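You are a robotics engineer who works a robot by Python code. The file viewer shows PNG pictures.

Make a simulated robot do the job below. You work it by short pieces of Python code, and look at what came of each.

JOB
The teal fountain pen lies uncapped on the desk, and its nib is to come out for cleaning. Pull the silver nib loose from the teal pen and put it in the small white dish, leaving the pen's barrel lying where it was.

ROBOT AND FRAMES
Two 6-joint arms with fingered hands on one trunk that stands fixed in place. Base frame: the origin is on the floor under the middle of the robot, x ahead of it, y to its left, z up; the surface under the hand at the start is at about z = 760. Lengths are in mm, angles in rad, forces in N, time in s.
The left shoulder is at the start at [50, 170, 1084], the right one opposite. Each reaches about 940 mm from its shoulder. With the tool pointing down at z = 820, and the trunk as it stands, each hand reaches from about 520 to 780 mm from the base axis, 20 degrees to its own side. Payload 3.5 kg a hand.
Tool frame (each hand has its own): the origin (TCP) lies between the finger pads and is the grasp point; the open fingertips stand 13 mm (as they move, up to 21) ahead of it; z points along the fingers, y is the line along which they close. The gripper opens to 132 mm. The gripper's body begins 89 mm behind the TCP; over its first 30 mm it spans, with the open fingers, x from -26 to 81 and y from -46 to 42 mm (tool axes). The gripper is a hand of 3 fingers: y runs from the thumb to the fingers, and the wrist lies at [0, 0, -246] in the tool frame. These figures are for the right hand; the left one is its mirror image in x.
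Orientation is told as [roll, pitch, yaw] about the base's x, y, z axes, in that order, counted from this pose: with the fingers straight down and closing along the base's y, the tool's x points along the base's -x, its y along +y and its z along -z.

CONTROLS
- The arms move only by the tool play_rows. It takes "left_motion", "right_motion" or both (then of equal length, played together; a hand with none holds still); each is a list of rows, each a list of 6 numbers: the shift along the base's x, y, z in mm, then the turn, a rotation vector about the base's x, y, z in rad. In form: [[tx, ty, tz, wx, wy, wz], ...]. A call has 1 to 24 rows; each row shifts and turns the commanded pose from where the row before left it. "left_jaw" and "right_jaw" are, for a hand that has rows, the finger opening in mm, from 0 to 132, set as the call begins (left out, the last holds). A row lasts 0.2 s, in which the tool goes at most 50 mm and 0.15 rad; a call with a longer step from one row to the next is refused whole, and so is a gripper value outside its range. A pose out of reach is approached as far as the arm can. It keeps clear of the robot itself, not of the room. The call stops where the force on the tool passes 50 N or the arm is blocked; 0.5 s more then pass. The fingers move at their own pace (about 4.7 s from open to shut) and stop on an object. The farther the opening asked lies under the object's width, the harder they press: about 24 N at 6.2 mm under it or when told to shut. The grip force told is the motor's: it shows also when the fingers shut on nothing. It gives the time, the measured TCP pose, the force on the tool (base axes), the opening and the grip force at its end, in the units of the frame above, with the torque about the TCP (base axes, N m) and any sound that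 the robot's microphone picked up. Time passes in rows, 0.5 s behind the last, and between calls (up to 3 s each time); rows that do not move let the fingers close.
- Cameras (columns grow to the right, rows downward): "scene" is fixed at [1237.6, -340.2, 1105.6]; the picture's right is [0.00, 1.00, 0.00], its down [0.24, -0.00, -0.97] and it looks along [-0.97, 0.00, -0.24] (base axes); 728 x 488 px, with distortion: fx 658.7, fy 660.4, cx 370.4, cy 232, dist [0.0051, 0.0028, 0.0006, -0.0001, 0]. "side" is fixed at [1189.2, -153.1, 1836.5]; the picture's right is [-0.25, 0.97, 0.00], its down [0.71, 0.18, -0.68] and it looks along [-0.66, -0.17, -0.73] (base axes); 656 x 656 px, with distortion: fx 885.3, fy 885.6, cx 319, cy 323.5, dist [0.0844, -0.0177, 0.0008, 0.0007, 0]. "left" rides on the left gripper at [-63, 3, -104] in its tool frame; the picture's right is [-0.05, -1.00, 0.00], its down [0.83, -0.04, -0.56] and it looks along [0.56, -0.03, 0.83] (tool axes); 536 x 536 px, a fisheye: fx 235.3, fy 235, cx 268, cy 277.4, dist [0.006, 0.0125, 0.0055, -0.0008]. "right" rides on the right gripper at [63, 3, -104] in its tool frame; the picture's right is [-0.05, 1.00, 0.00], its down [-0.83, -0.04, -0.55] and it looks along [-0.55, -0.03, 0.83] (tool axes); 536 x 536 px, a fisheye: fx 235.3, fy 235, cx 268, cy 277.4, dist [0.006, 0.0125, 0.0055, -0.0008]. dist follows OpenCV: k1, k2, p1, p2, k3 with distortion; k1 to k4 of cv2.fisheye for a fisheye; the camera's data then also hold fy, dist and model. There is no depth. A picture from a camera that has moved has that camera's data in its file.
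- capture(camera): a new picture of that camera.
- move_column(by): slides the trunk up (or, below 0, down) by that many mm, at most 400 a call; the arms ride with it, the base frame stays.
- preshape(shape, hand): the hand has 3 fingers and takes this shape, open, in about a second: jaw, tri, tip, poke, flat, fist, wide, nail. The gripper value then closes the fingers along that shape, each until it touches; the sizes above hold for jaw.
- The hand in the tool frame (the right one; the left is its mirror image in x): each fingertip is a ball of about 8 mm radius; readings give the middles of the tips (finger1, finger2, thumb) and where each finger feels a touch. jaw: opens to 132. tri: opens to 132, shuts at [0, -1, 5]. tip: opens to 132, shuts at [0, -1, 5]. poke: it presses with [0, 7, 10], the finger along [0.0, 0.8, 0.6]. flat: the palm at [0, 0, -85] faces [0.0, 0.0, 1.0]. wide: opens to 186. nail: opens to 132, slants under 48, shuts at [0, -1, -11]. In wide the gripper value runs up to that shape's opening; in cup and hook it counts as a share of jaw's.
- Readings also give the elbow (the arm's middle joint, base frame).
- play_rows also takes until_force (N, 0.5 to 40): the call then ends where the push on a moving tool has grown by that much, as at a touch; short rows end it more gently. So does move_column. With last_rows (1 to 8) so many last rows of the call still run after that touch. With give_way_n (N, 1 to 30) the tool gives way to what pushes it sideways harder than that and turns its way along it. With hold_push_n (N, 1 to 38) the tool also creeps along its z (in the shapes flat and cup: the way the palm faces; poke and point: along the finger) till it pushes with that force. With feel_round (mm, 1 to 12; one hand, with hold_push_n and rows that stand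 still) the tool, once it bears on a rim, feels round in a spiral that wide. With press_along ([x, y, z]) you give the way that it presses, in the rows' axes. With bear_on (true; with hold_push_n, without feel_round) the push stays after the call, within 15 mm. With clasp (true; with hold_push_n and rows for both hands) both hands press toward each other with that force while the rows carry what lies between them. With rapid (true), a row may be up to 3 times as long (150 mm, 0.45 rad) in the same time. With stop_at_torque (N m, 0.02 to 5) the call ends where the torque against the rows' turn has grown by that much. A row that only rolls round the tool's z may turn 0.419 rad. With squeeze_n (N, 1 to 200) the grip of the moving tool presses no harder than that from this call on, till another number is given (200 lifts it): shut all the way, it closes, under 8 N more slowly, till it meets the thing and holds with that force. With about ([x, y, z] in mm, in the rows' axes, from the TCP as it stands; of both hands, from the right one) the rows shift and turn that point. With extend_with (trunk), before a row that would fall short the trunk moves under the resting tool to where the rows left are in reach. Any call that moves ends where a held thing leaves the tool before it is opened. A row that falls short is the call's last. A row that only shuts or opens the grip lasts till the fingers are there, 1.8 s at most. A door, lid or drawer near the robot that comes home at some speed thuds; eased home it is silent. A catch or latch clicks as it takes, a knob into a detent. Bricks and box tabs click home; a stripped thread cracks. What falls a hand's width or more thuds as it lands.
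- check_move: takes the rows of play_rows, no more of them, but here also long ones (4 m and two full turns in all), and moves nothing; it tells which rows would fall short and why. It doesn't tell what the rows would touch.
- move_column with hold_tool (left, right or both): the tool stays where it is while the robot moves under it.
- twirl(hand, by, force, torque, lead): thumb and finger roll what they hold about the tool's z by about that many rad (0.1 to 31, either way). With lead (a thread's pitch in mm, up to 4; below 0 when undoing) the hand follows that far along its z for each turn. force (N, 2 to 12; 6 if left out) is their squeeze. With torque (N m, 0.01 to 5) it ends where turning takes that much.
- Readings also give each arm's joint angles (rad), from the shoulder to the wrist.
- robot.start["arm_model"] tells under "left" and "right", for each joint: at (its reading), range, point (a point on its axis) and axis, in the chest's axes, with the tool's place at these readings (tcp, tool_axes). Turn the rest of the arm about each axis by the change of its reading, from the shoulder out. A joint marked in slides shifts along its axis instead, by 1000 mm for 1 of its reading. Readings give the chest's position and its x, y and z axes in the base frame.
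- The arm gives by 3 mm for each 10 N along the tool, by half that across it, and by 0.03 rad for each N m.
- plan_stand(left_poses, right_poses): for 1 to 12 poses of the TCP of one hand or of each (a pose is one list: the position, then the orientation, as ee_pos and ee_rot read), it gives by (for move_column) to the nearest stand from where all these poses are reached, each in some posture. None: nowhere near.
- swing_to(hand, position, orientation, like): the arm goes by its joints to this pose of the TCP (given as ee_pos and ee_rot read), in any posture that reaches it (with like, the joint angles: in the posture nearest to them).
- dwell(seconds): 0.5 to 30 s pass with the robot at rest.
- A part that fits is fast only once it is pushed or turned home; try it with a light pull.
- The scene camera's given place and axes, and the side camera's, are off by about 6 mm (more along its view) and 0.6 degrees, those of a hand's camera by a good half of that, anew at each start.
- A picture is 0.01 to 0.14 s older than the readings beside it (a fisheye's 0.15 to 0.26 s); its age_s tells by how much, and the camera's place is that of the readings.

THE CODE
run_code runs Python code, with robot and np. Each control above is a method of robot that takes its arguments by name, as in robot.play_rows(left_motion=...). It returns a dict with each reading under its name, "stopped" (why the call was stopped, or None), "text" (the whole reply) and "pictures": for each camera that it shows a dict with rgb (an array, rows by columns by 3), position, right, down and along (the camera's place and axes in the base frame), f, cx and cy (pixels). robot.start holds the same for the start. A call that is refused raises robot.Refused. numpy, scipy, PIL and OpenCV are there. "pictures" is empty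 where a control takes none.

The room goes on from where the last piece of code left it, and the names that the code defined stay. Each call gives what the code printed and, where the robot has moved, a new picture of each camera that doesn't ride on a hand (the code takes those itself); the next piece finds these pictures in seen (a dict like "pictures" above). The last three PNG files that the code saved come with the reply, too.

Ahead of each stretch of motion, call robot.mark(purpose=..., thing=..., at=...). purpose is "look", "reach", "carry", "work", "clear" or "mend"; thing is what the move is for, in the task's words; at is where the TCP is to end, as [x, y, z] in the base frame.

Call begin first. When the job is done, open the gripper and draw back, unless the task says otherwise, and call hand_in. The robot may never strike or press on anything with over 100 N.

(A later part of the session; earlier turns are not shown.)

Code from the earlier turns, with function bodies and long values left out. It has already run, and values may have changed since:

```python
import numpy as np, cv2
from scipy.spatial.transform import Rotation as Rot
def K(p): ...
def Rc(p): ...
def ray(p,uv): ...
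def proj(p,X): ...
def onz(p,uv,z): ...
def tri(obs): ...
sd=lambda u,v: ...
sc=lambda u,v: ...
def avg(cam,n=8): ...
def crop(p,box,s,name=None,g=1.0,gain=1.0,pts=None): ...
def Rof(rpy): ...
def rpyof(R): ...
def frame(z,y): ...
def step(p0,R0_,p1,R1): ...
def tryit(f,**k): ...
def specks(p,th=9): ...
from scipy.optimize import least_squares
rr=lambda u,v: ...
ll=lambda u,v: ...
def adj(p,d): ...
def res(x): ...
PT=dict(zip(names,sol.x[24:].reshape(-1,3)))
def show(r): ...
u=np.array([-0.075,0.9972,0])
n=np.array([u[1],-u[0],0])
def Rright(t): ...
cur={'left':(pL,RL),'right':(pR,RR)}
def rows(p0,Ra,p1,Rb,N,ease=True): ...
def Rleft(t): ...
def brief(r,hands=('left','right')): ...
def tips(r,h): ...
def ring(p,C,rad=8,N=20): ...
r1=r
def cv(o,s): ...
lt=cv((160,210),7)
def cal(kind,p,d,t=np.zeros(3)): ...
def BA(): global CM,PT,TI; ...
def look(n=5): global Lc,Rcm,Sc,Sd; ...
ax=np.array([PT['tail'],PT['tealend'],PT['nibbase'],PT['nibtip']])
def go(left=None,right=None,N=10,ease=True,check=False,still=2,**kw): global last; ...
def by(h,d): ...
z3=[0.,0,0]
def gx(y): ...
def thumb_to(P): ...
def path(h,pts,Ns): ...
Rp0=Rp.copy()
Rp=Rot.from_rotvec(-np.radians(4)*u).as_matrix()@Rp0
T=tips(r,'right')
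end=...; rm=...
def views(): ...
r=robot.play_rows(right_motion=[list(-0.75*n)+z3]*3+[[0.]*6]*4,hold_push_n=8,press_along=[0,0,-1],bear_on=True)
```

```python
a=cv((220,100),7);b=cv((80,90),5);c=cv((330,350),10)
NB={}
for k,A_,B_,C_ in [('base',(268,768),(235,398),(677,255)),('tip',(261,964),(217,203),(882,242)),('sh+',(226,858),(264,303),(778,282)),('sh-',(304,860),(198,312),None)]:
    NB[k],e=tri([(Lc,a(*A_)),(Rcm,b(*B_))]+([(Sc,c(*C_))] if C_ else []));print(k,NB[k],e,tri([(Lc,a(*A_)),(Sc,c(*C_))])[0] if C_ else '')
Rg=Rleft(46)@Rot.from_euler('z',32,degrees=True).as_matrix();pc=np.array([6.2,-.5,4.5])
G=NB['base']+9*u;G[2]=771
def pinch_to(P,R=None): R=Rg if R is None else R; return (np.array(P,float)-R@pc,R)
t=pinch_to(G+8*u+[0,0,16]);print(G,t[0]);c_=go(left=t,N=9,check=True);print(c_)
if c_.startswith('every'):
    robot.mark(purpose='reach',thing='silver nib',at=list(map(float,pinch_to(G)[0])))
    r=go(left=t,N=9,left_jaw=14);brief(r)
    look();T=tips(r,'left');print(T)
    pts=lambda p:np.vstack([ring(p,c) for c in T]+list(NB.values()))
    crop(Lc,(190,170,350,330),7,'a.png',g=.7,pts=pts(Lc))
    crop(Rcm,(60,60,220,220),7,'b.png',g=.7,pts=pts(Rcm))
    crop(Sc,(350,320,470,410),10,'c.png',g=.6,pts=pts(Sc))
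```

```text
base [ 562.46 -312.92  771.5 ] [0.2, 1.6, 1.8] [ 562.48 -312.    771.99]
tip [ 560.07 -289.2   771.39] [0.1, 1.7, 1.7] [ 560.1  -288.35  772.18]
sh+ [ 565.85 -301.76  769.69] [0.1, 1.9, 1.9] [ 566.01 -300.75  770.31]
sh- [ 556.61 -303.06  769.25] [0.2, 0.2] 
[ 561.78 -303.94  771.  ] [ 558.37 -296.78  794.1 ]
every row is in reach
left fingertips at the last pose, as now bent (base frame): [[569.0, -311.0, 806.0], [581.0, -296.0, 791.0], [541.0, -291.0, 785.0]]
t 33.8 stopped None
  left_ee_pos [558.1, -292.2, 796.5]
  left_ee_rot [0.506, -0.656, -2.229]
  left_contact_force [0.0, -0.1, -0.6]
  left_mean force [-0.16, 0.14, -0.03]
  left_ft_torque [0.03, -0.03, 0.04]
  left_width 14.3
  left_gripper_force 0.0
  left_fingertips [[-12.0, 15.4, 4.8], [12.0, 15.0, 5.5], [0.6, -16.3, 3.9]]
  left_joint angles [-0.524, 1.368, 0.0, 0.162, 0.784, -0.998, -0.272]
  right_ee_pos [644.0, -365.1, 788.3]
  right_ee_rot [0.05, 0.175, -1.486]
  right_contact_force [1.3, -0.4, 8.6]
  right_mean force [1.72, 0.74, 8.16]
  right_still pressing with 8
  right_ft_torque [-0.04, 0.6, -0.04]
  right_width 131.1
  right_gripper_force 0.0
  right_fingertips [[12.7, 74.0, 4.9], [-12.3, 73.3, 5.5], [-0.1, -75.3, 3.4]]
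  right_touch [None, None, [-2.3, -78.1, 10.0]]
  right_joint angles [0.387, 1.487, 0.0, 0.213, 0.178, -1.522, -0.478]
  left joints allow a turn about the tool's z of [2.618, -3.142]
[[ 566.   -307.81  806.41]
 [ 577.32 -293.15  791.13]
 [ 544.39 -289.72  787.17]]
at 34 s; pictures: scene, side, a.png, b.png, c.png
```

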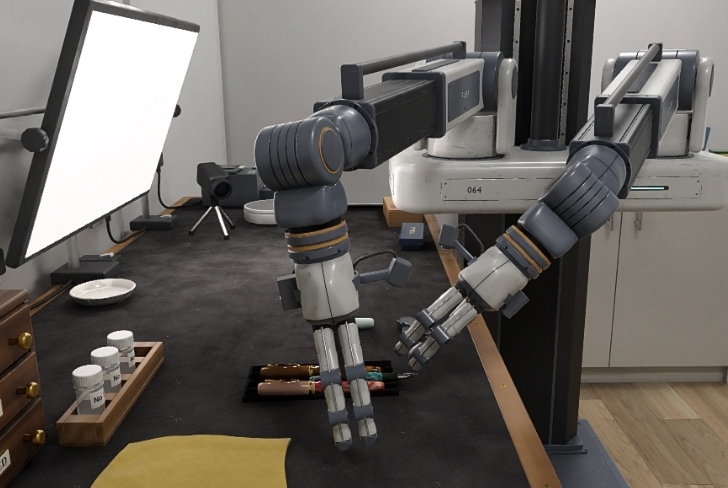

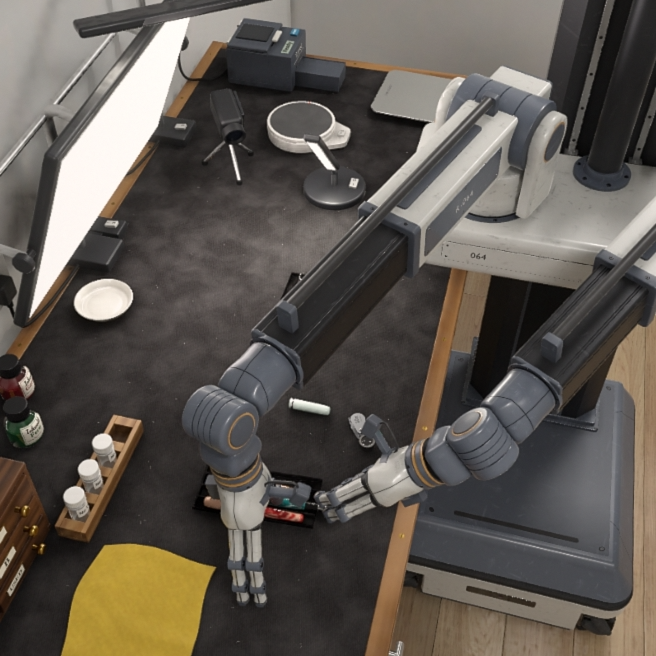

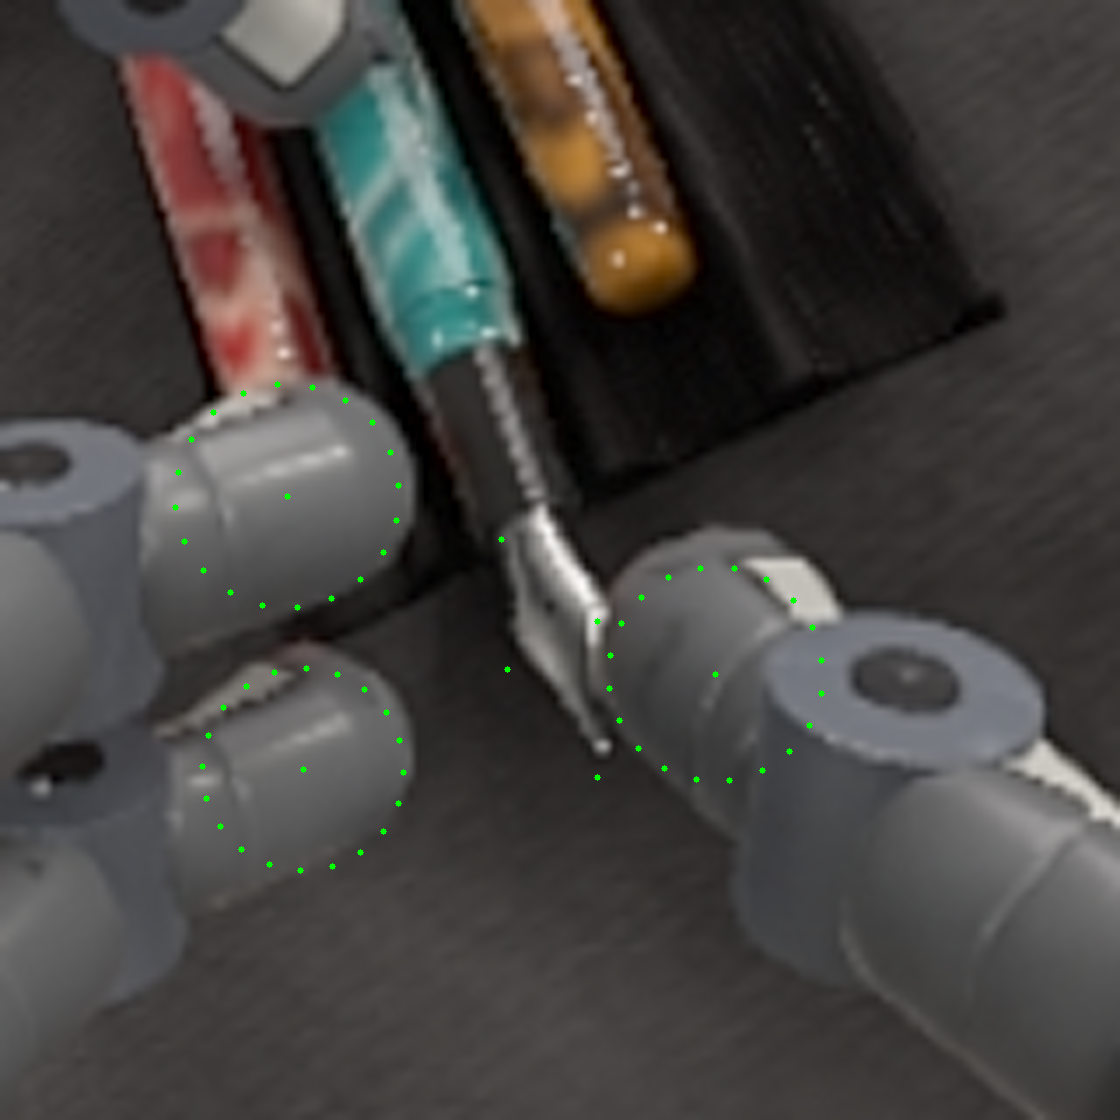

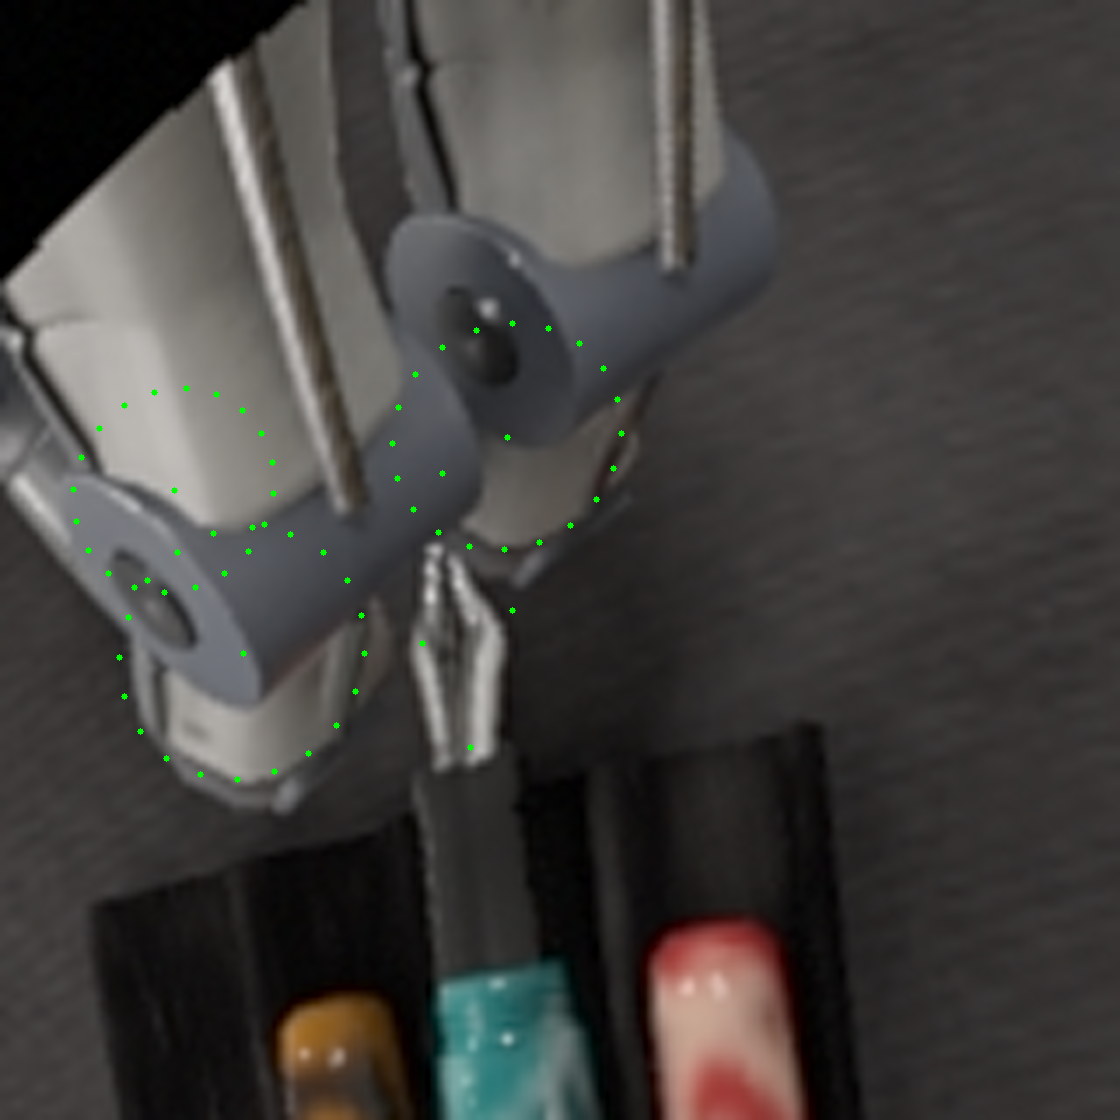

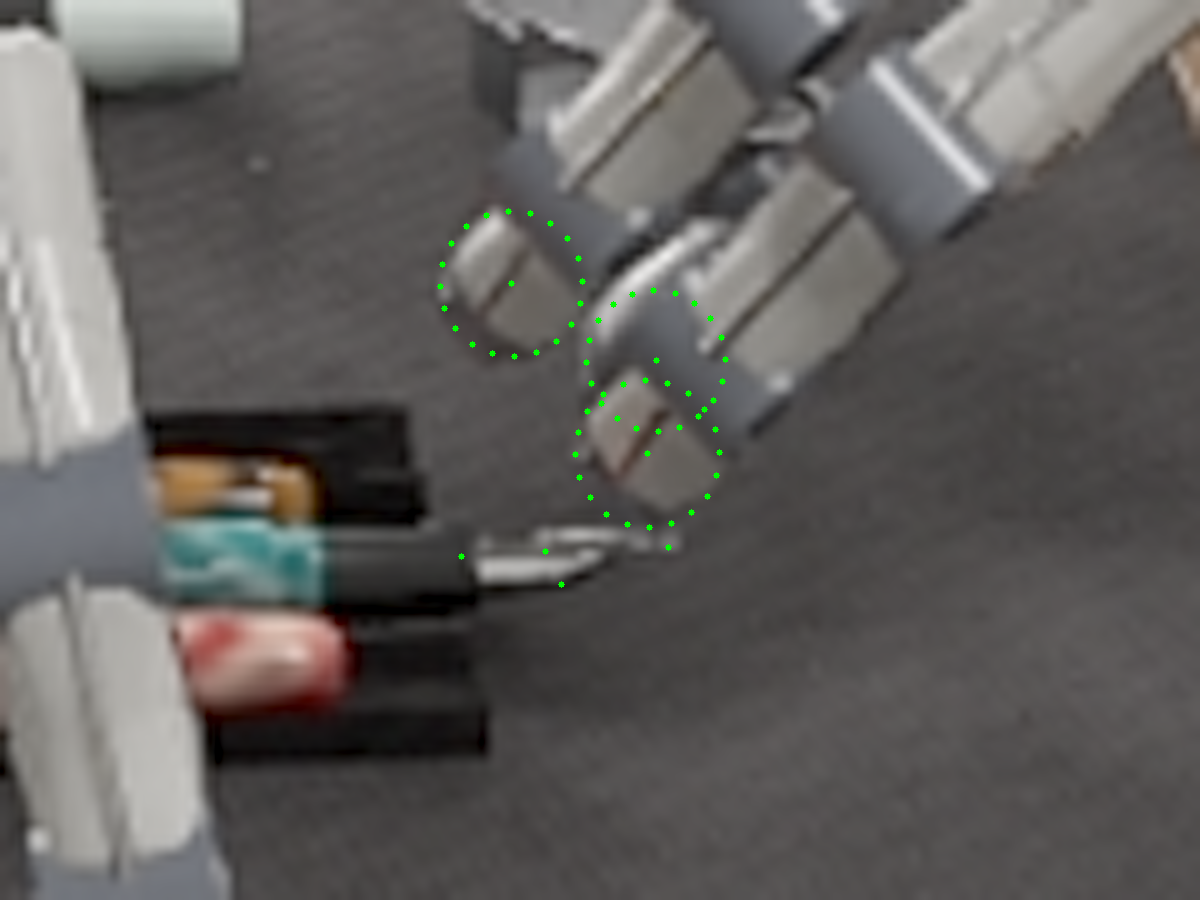

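```python
a=cv((190,170),7);c=cv((350,320),10)
tipobs=[(r1['left_fingertips'],[lt(456,208),lt(468,475),lt(964,370)]),(r['left_fingertips'],[a(304,487),a(312,752),a(712,650)])]
Mt=Rof(r['left_ee_rot']).T@Rc(Lc);print(Mt.T)
def toolcam(pos,M,p=Lc):
    q=dict(p);q['position']=np.array(pos,float);q['right'],q['down'],q['along']=M.T;return q
p0=np.array([-63,3,-104.])+Mt@CM['left'][:3]
f=lambda x:np.r_[np.concatenate([(proj(toolcam(x,Mt),t)-np.array(o)).ravel() for t,o in tipobs]),(x-p0)/2]
s=least_squares(f,p0);print(p0,s.x,s.fun);LT=s.x
def lcam(r,p): Rr=Rof(r['left_ee_rot']);return toolcam(np.array(r['left_ee_pos'])+Rr@LT,Rr@Mt,p)
Lq=lcam(r,Lc)
for k,A_,C_ in [('base',(523,520),(477,542)),('tip',(603,748),(682,542)),('sh+',(513,632),(575,580)),('f1',(304,487),(508,280)),('f2',(312,752),(645,450)),('tealend',(465,360),(323,563)),('trayBR',(1003,300),(408,408))]:
    print(k,*tri([(Lq,a(*A_)),(Sc,c(*C_))]))
print(onz(Lq,a(609,612),770.5),T)
```

```text
[[-0.05 -1.    0.01]
 [ 0.83 -0.05 -0.55]
 [ 0.55 -0.02  0.83]]
[ -60.22   -0.16 -103.44] [ -61.77   -1.31 -104.4 ] [ 0.9  -1.06  0.47 -0.05  0.18  0.7  -1.24 -0.6  -0.33 -0.09  0.17  1.04
 -0.78 -0.57 -0.48]
base [ 560.23 -311.72  772.46] [0.7, 0.7]
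tip [ 559.28 -288.71  771.92] [1.2, 1.2]
sh+ [ 564.87 -301.74  770.32] [1.7, 1.7]
f1 [ 565.41 -307.71  806.34] [0.4, 0.4]
f2 [ 577.03 -293.17  791.31] [0.2, 0.2]
tealend [ 561.74 -329.71  771.01] [1.2, 1.2]
trayBR [ 512.58 -317.35  766.64] [0.2, 0.2]
[ 555.44 -301.87  770.5 ] [[ 566.   -307.81  806.41]
 [ 577.32 -293.15  791.13]
 [ 544.39 -289.72  787.17]]
at 34 s; pictures: none, as the robot has not moved
```

```python
lm=[[-.15,-3.4,-2.5,0,0,0]]*3+[[-.05,-.55,-2.5,0,0,0]]*2+[[0,0,-1,0,0,0]]*5+[[0.]*6]*2
r=robot.play_rows(left_motion=lm,until_force=1.5);brief(r)
def lviews(g=.7):
    global T,Lq
    look();T=tips(r,'left');print(T,'mid',(T[1]+T[2])/2);Lq=lcam(r,Lc)
    pts=lambda p:np.vstack([ring(p,c) for c in T])
    crop(Lq,(190,170,350,330),7,'a.png',g=g,pts=pts(Lq))
    crop(Rcm,(60,60,220,220),7,'b.png',g=g)
    crop(Sc,(350,320,470,410),10,'c.png',g=.6,pts=pts(Sc))
lviews()
```

```text
t 36.3 stopped stopped in row 10 (left hand): the force on the tool changed by as much as was asked; the commanded pose now lies on the row's line, as far along as the tool got
  left_ee_pos [555.4, -305.0, 780.7]
  left_ee_rot [0.504, -0.656, -2.229]
  left_contact_force [0.3, -0.3, 2.8]
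  left_ft_torque [0.04, 0.04, 0.0]
  left_width 14.3
  left_gripper_force 0.0
  left_fingertips [[-12.0, 15.4, 4.8], [12.0, 15.0, 5.5], [0.6, -16.3, 3.9]]
  left_touch [None, None, [4.9, -17.8, 14.7]]
  left_joint angles [-0.543, 1.346, 0.0, 0.171, 0.789, -0.97, -0.276]
  right_ee_pos [644.2, -365.2, 788.7]
  right_ee_rot [0.048, 0.173, -1.486]
  right_contact_force [1.6, 0.2, 8.8]
  right_still pressing with 8
  right_ft_torque [-0.02, 0.63, 0.01]
  right_width 132.0
  right_gripper_force 0.0
  right_fingertips [[12.7, 74.0, 4.9], [-12.3, 73.3, 5.5], [0.0, -75.3, 4.7]]
  right_touch [None, None, [-1.2, -77.9, 10.9]]
  right_joint angles [0.386, 1.489, 0.0, 0.213, 0.178, -1.524, -0.478]
  left joints allow a turn about the tool's z of [2.618, -3.142]
  stopped in row 10 (left hand) the force on the tool changed by as much as was asked; the commanded pose now lies on the row's line, as far along as the tool got
[[ 563.29 -320.63  790.58]
 [ 574.61 -305.97  775.3 ]
 [ 541.68 -302.49  771.39]] mid [ 558.15 -304.23  773.35]
at 37 s; pictures: scene, side, a.png, b.png, c.png
```

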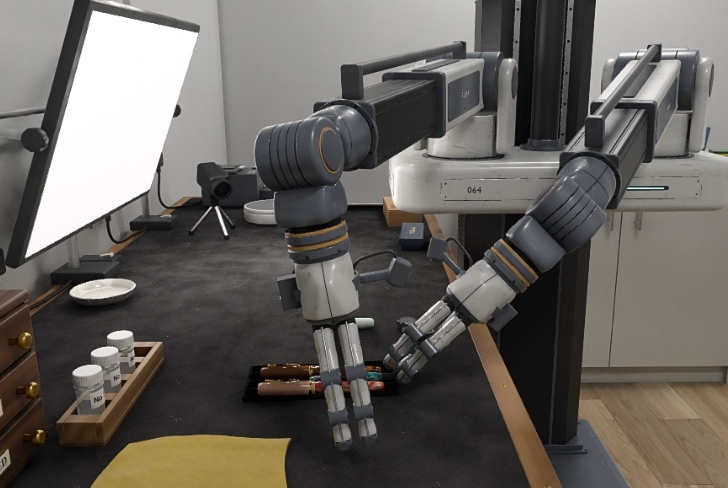

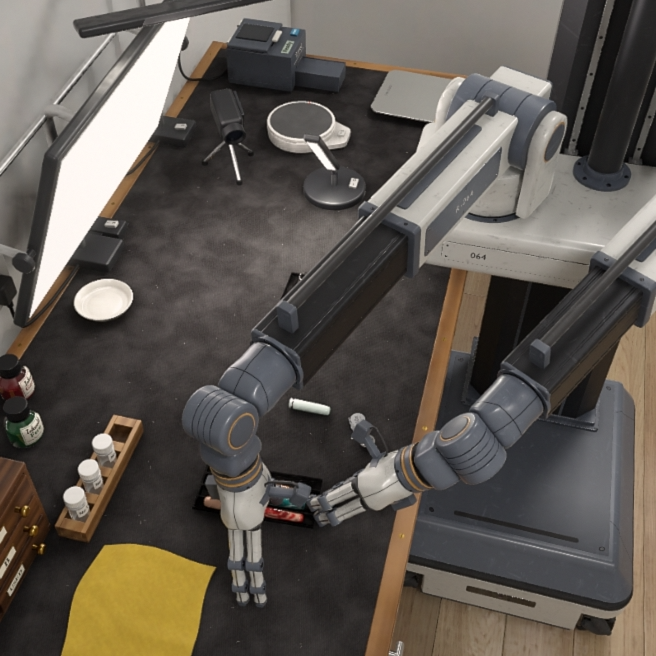

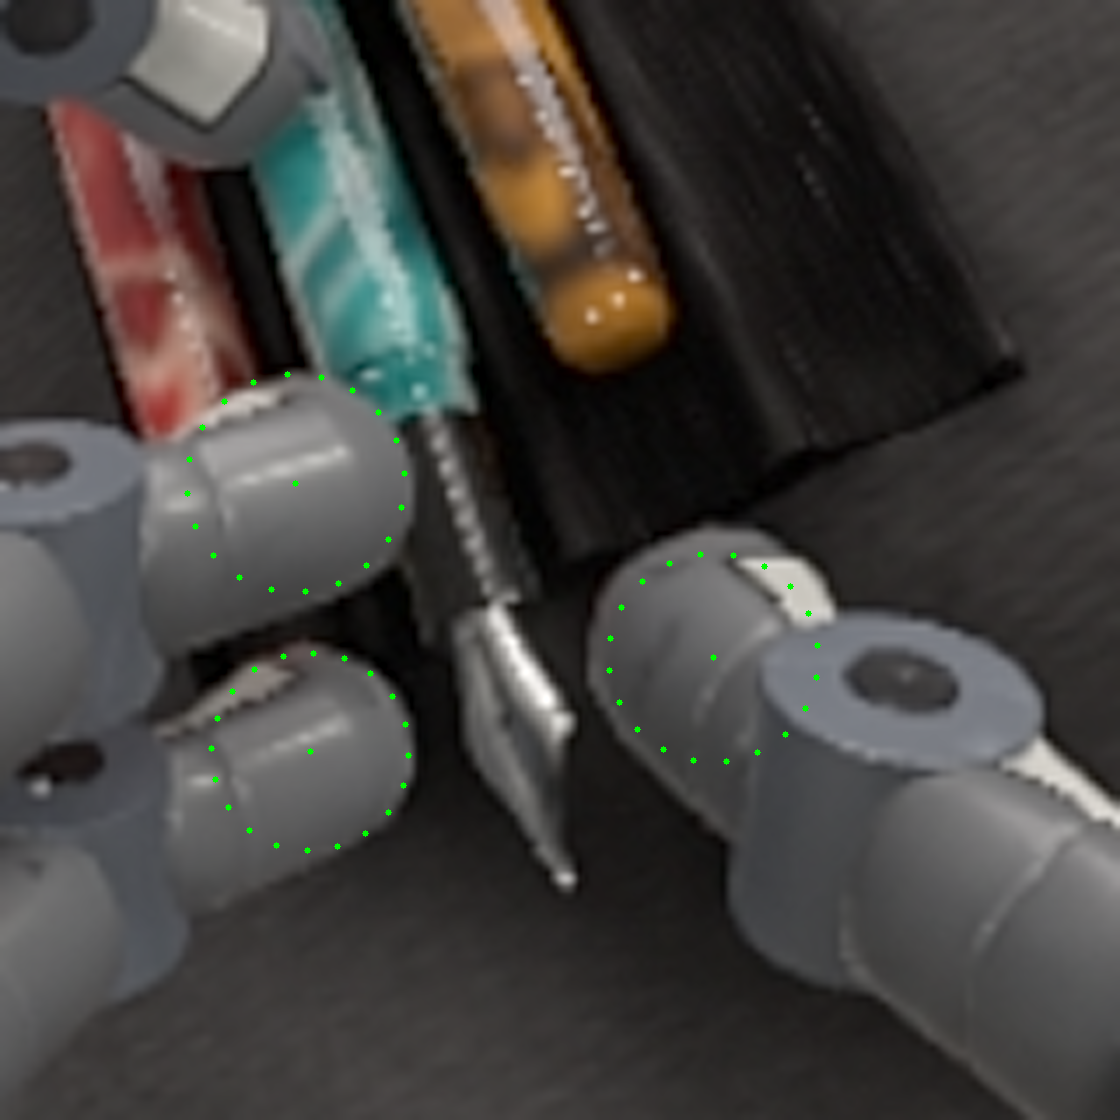

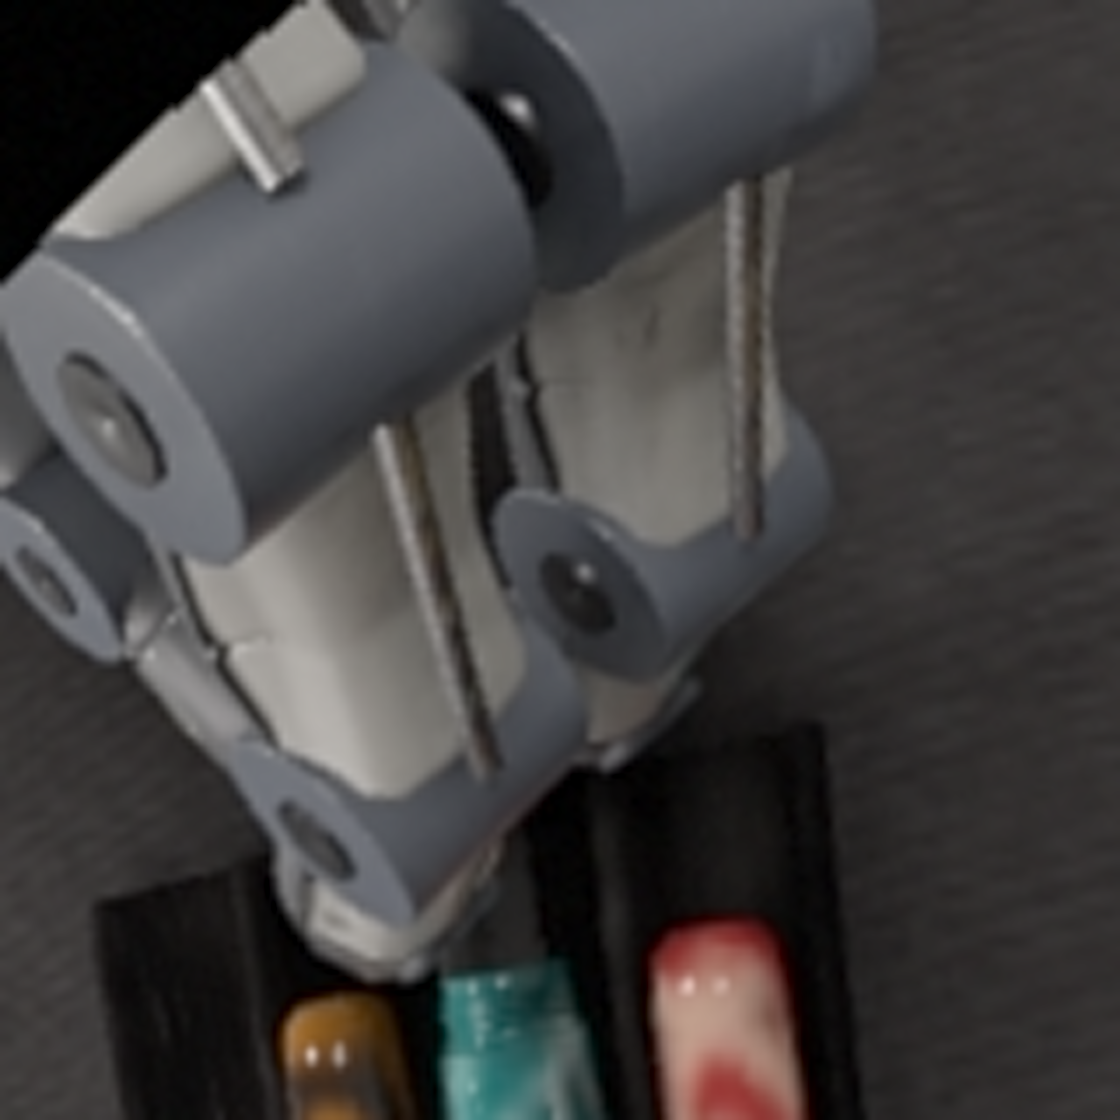

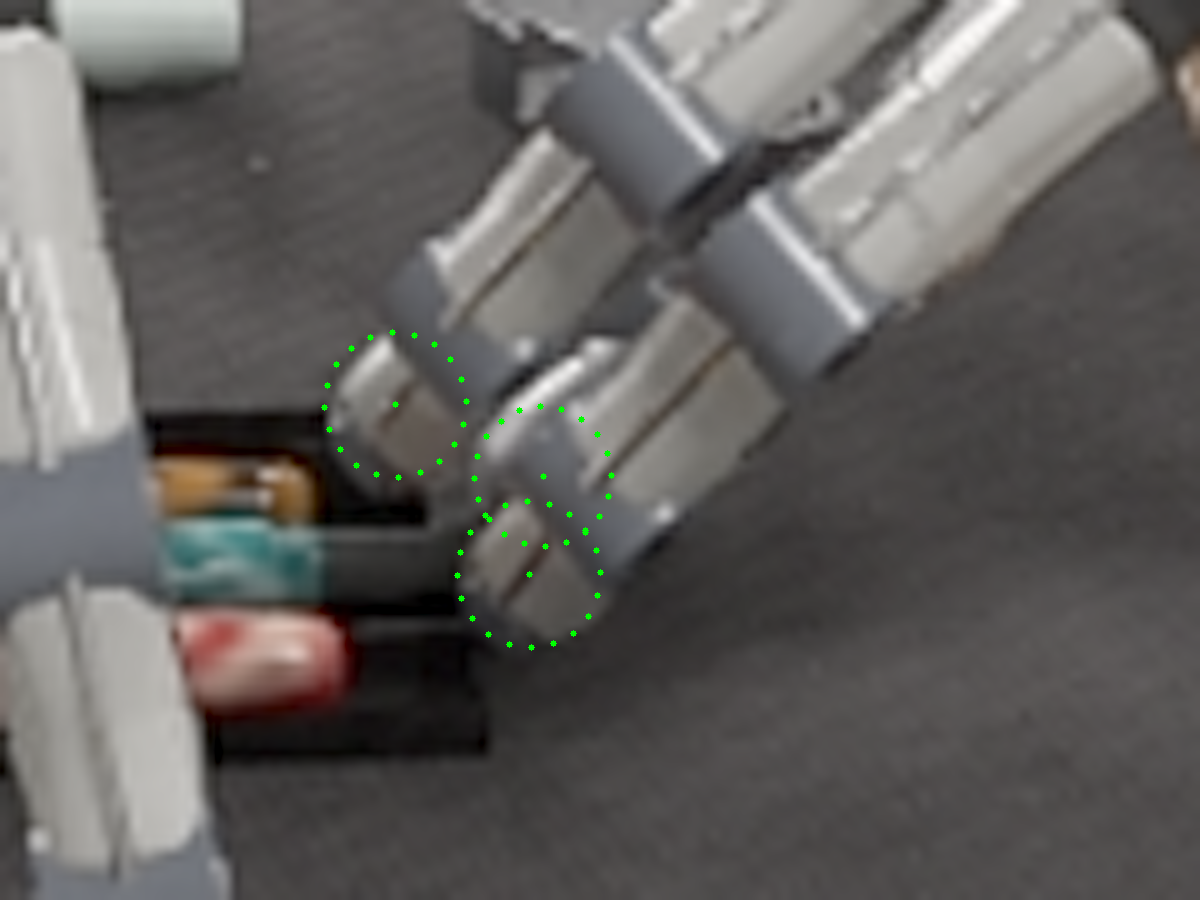

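```python
print('touch',np.array(r['left_ee_pos'])+Rof(r['left_ee_rot'])@r['left_touch'][2])
for k,uv,z in [('sh-',(573,720),770.5),('sh+',(476,750),770.5),('base',(478,614),772.4),('tip',(566,884),772)]: print(k,onz(Lq,a(*uv),z))
mid=(T[1]+T[2])/2; sh=(onz(Lq,a(573,720),770.5)+onz(Lq,a(476,750),770.5))/2
d=sh-1.5*u-mid; d[2]=-0.7; print(d); d[:2]*=0.7
r=robot.play_rows(left_motion=[list(d/2)+z3]*2+[[0.]*6]*2,left_jaw=8);brief(r,['left'])
lviews()
```

```text
touch [ 543.05 -307.1   760.7 ]
sh- [ 554.05 -301.99  770.5 ]
sh+ [ 562.54 -302.5   770.5 ]
base [ 558.62 -312.51  772.4 ]
tip [ 557.81 -289.53  772.  ]
[ 0.26  0.49 -0.7 ]
t 37.9 stopped None
  left_ee_pos [559.2, -304.5, 780.0]
  left_ee_rot [0.508, -0.659, -2.226]
  left_contact_force [-0.1, 0.4, -0.6]
  left_mean force [0.28, -0.06, 0.14]
  left_ft_torque [0.02, 0.01, 0.0]
  left_width 7.6
  left_gripper_force 0.0
  left_fingertips [[-12.7, 12.6, 4.5], [12.1, 11.5, 5.0], [-0.1, -12.5, 3.8]]
  left_joint angles [-0.543, 1.344, 0.0, 0.171, 0.789, -0.97, -0.278]
  left joints allow a turn about the tool's z of [2.618, -3.142]
[[ 564.37 -319.44  789.51]
 [ 575.38 -303.92  773.56]
 [ 548.45 -303.6   772.63]] mid [ 561.92 -303.76  773.09]
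at 38 s; pictures: scene, side, a.png, b.png, c.png
```

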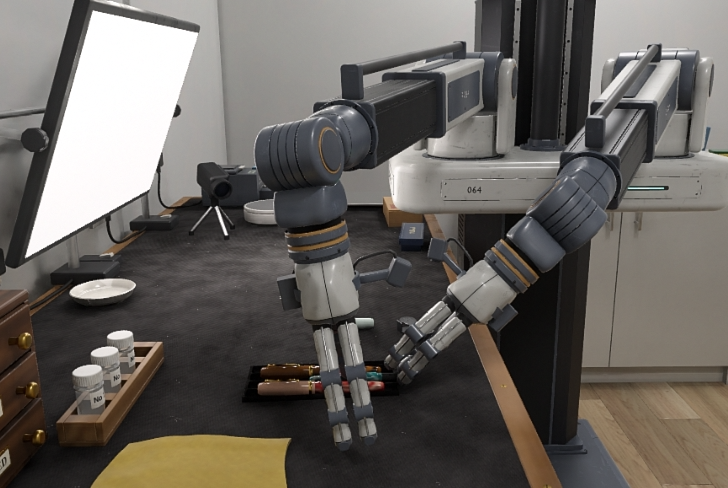

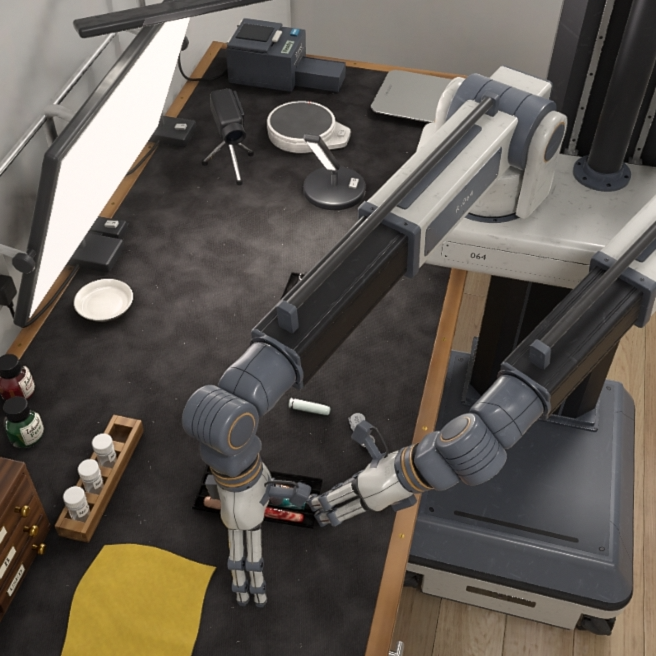

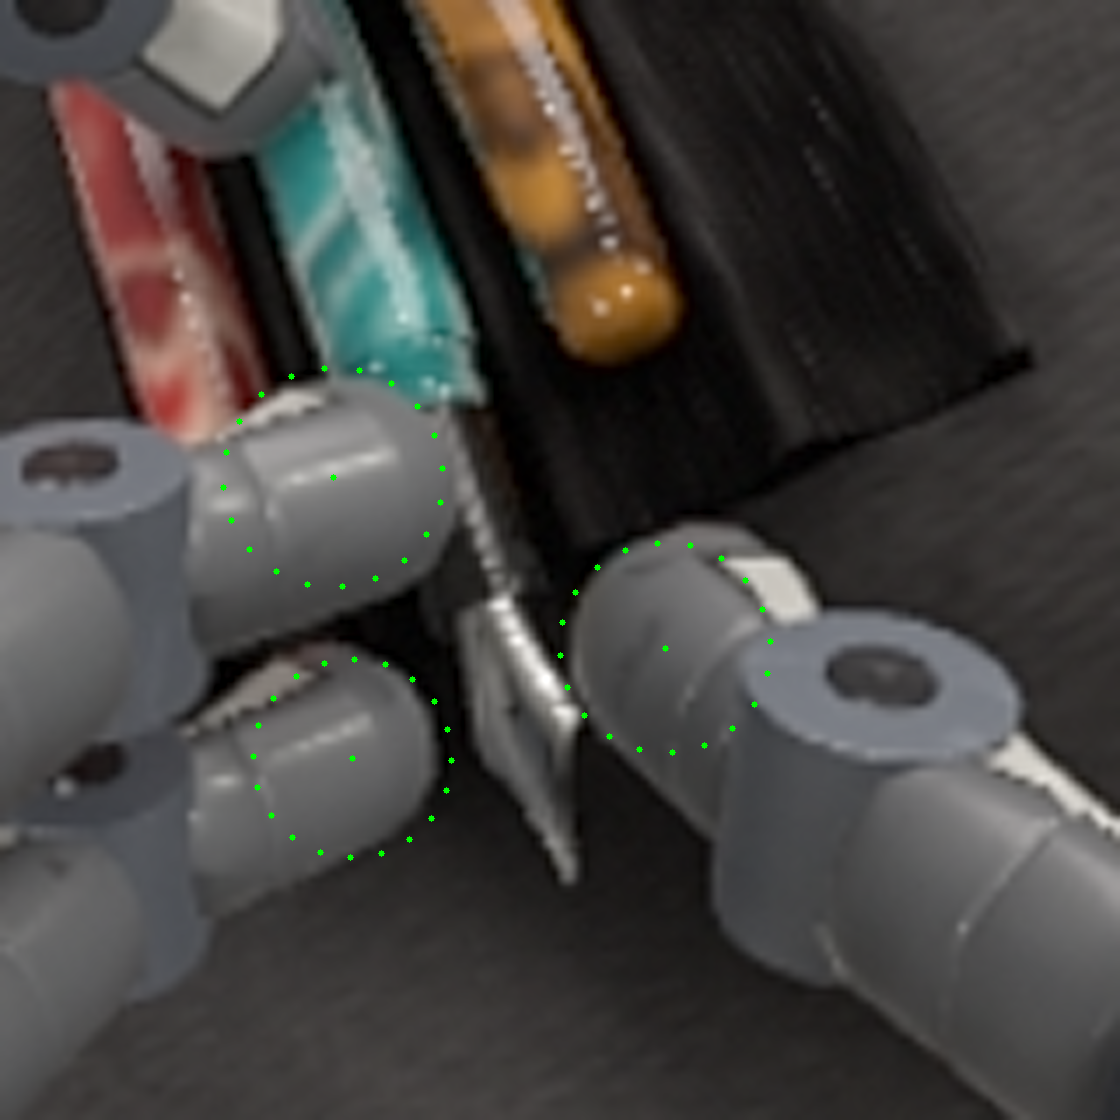

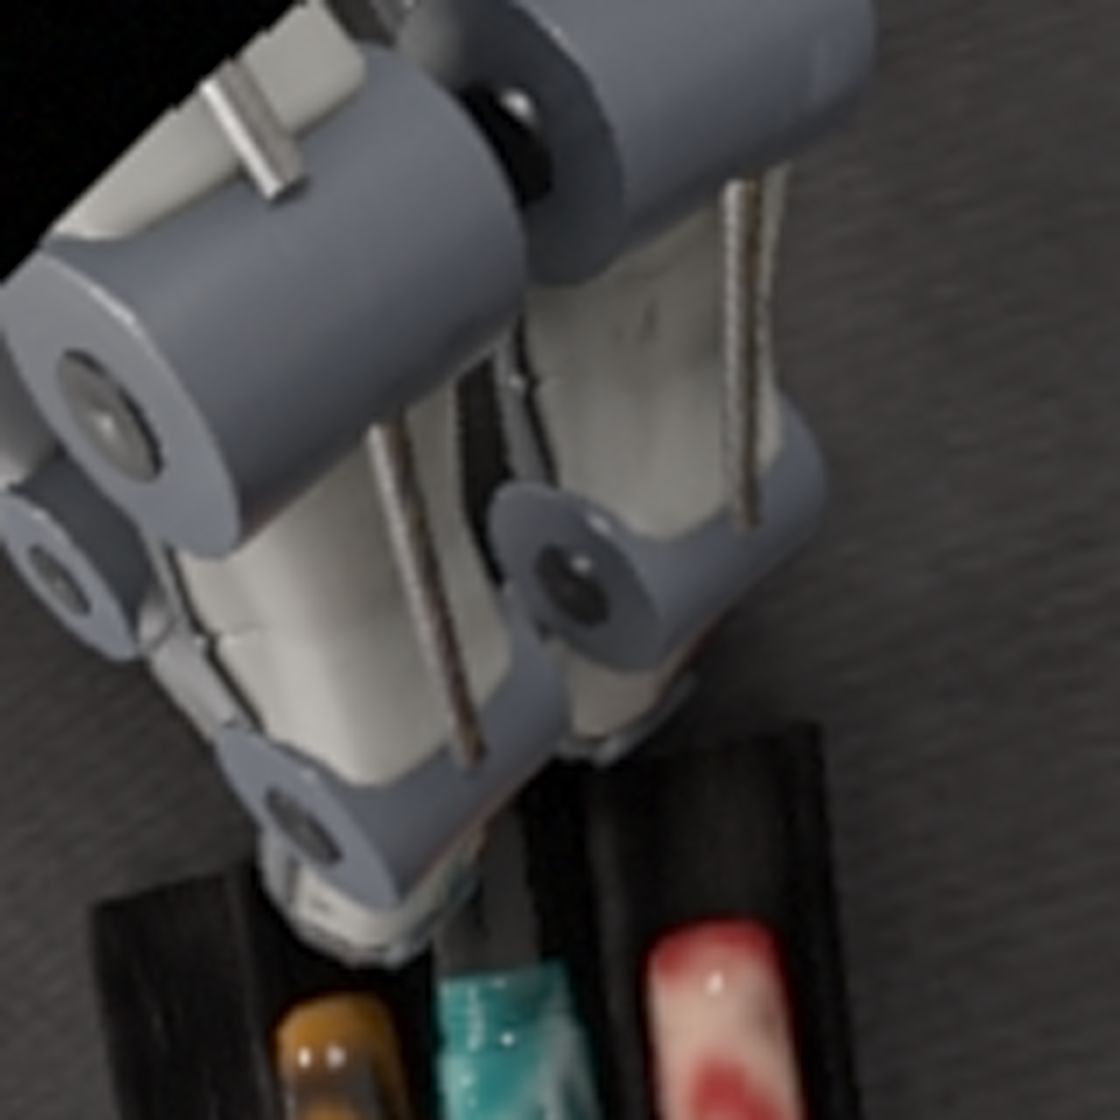

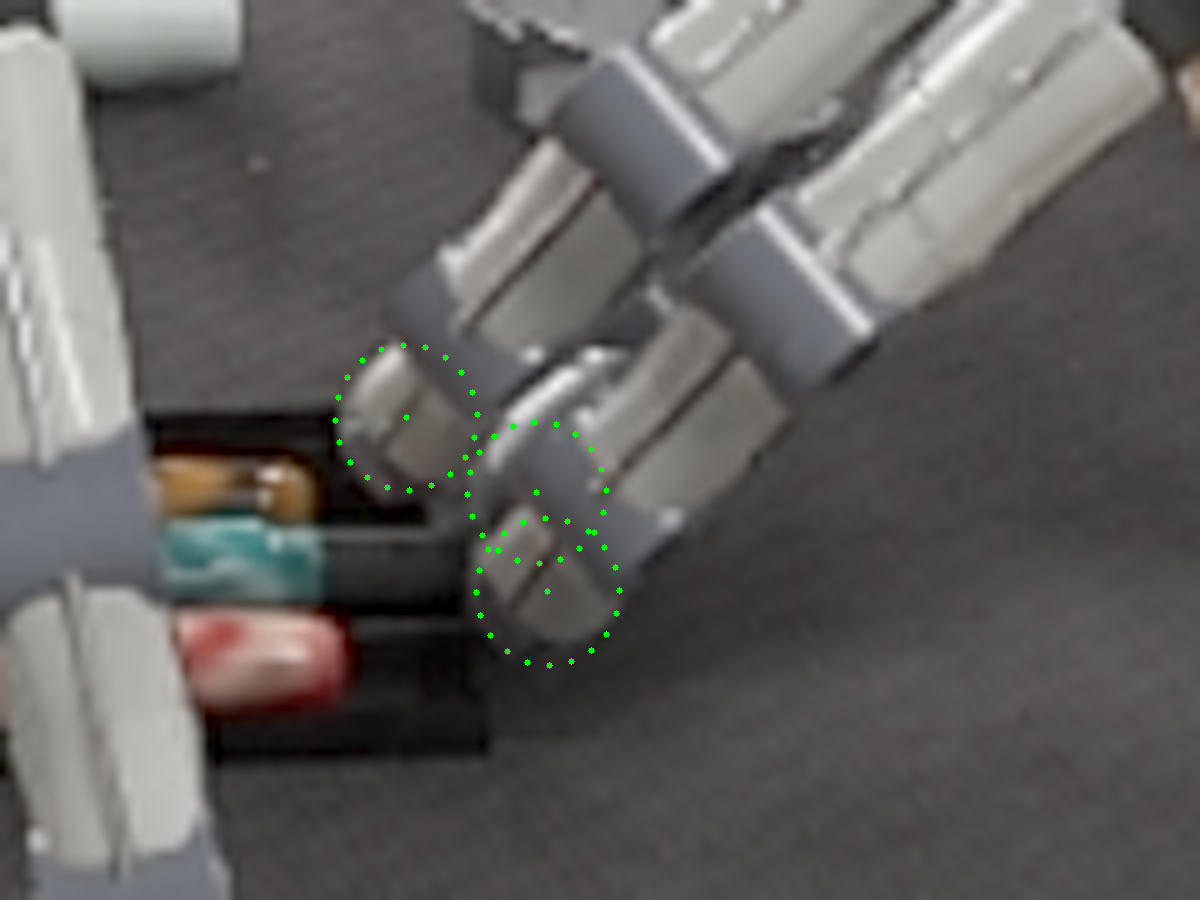

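```python
r=robot.play_rows(left_motion=[[0,0,-.7,0,0,0]]*2);print(r['left_contact_force'],r.get('left_touch'))
r=robot.play_rows(left_motion=[[0.]*6]*4,left_jaw=0,squeeze_n=12);brief(r)
lviews()
def touches(r,h): return [None if t is None else np.array(r[h+'_ee_pos'])+Rof(r[h+'_ee_rot'])@t for t in r.get(h+'_touch',[None]*3)]
print([None if t is None else t-c_ for t,c_ in zip(touches(r,'left'),T)])
```

```text
[-1.2, -0.6, 2.4] [None, None, [4.4, -13.7, 14.8]]
t 39.9 stopped None
  left_ee_pos [557.5, -303.6, 779.1]
  left_ee_rot [0.51, -0.656, -2.23]
  left_contact_force [0.8, -0.5, 3.9]
  left_mean force [0.06, -0.4, 2.1]
  left_ft_torque [-0.01, 0.02, 0.0]
  left_width 0.0
  left_gripper_force 11.8
  left_fingertips [[-12.3, 3.2, 2.8], [12.1, 6.9, 4.5], [0.2, -3.0, 2.4]]
  left_touch [None, [11.8, 2.0, 6.4], [0.3, -1.4, 4.9]]
  left_joint angles [-0.541, 1.344, 0.0, 0.171, 0.792, -0.969, -0.279]
  right_ee_pos [643.9, -365.1, 788.5]
  right_ee_rot [0.051, 0.175, -1.488]
  right_contact_force [1.5, 0.7, 7.9]
  right_mean force [1.74, 0.46, 8.42]
  right_still pressing with 8
  right_ft_torque [-0.04, 0.65, -0.02]
  right_width 131.6
  right_gripper_force 0.0
  right_fingertips [[12.7, 74.0, 4.9], [-12.3, 73.3, 5.5], [0.2, -75.5, 3.9]]
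  right_touch [None, None, [-1.7, -77.8, 11.2]]
  right_joint angles [0.386, 1.487, 0.0, 0.213, 0.178, -1.522, -0.478]
  left joints allow a turn about the tool's z of [2.618, -3.142]
[[ 554.49 -314.28  785.9 ]
 [ 569.66 -301.32  771.28]
 [ 555.12 -304.3   776.16]] mid [ 562.39 -302.81  773.72]
[None, array([-4.31, -0.09, -3.03]), array([ 1.59, -2.22, -1.17])]
at 40 s; pictures: scene, side, a.png, b.png, c.png
```

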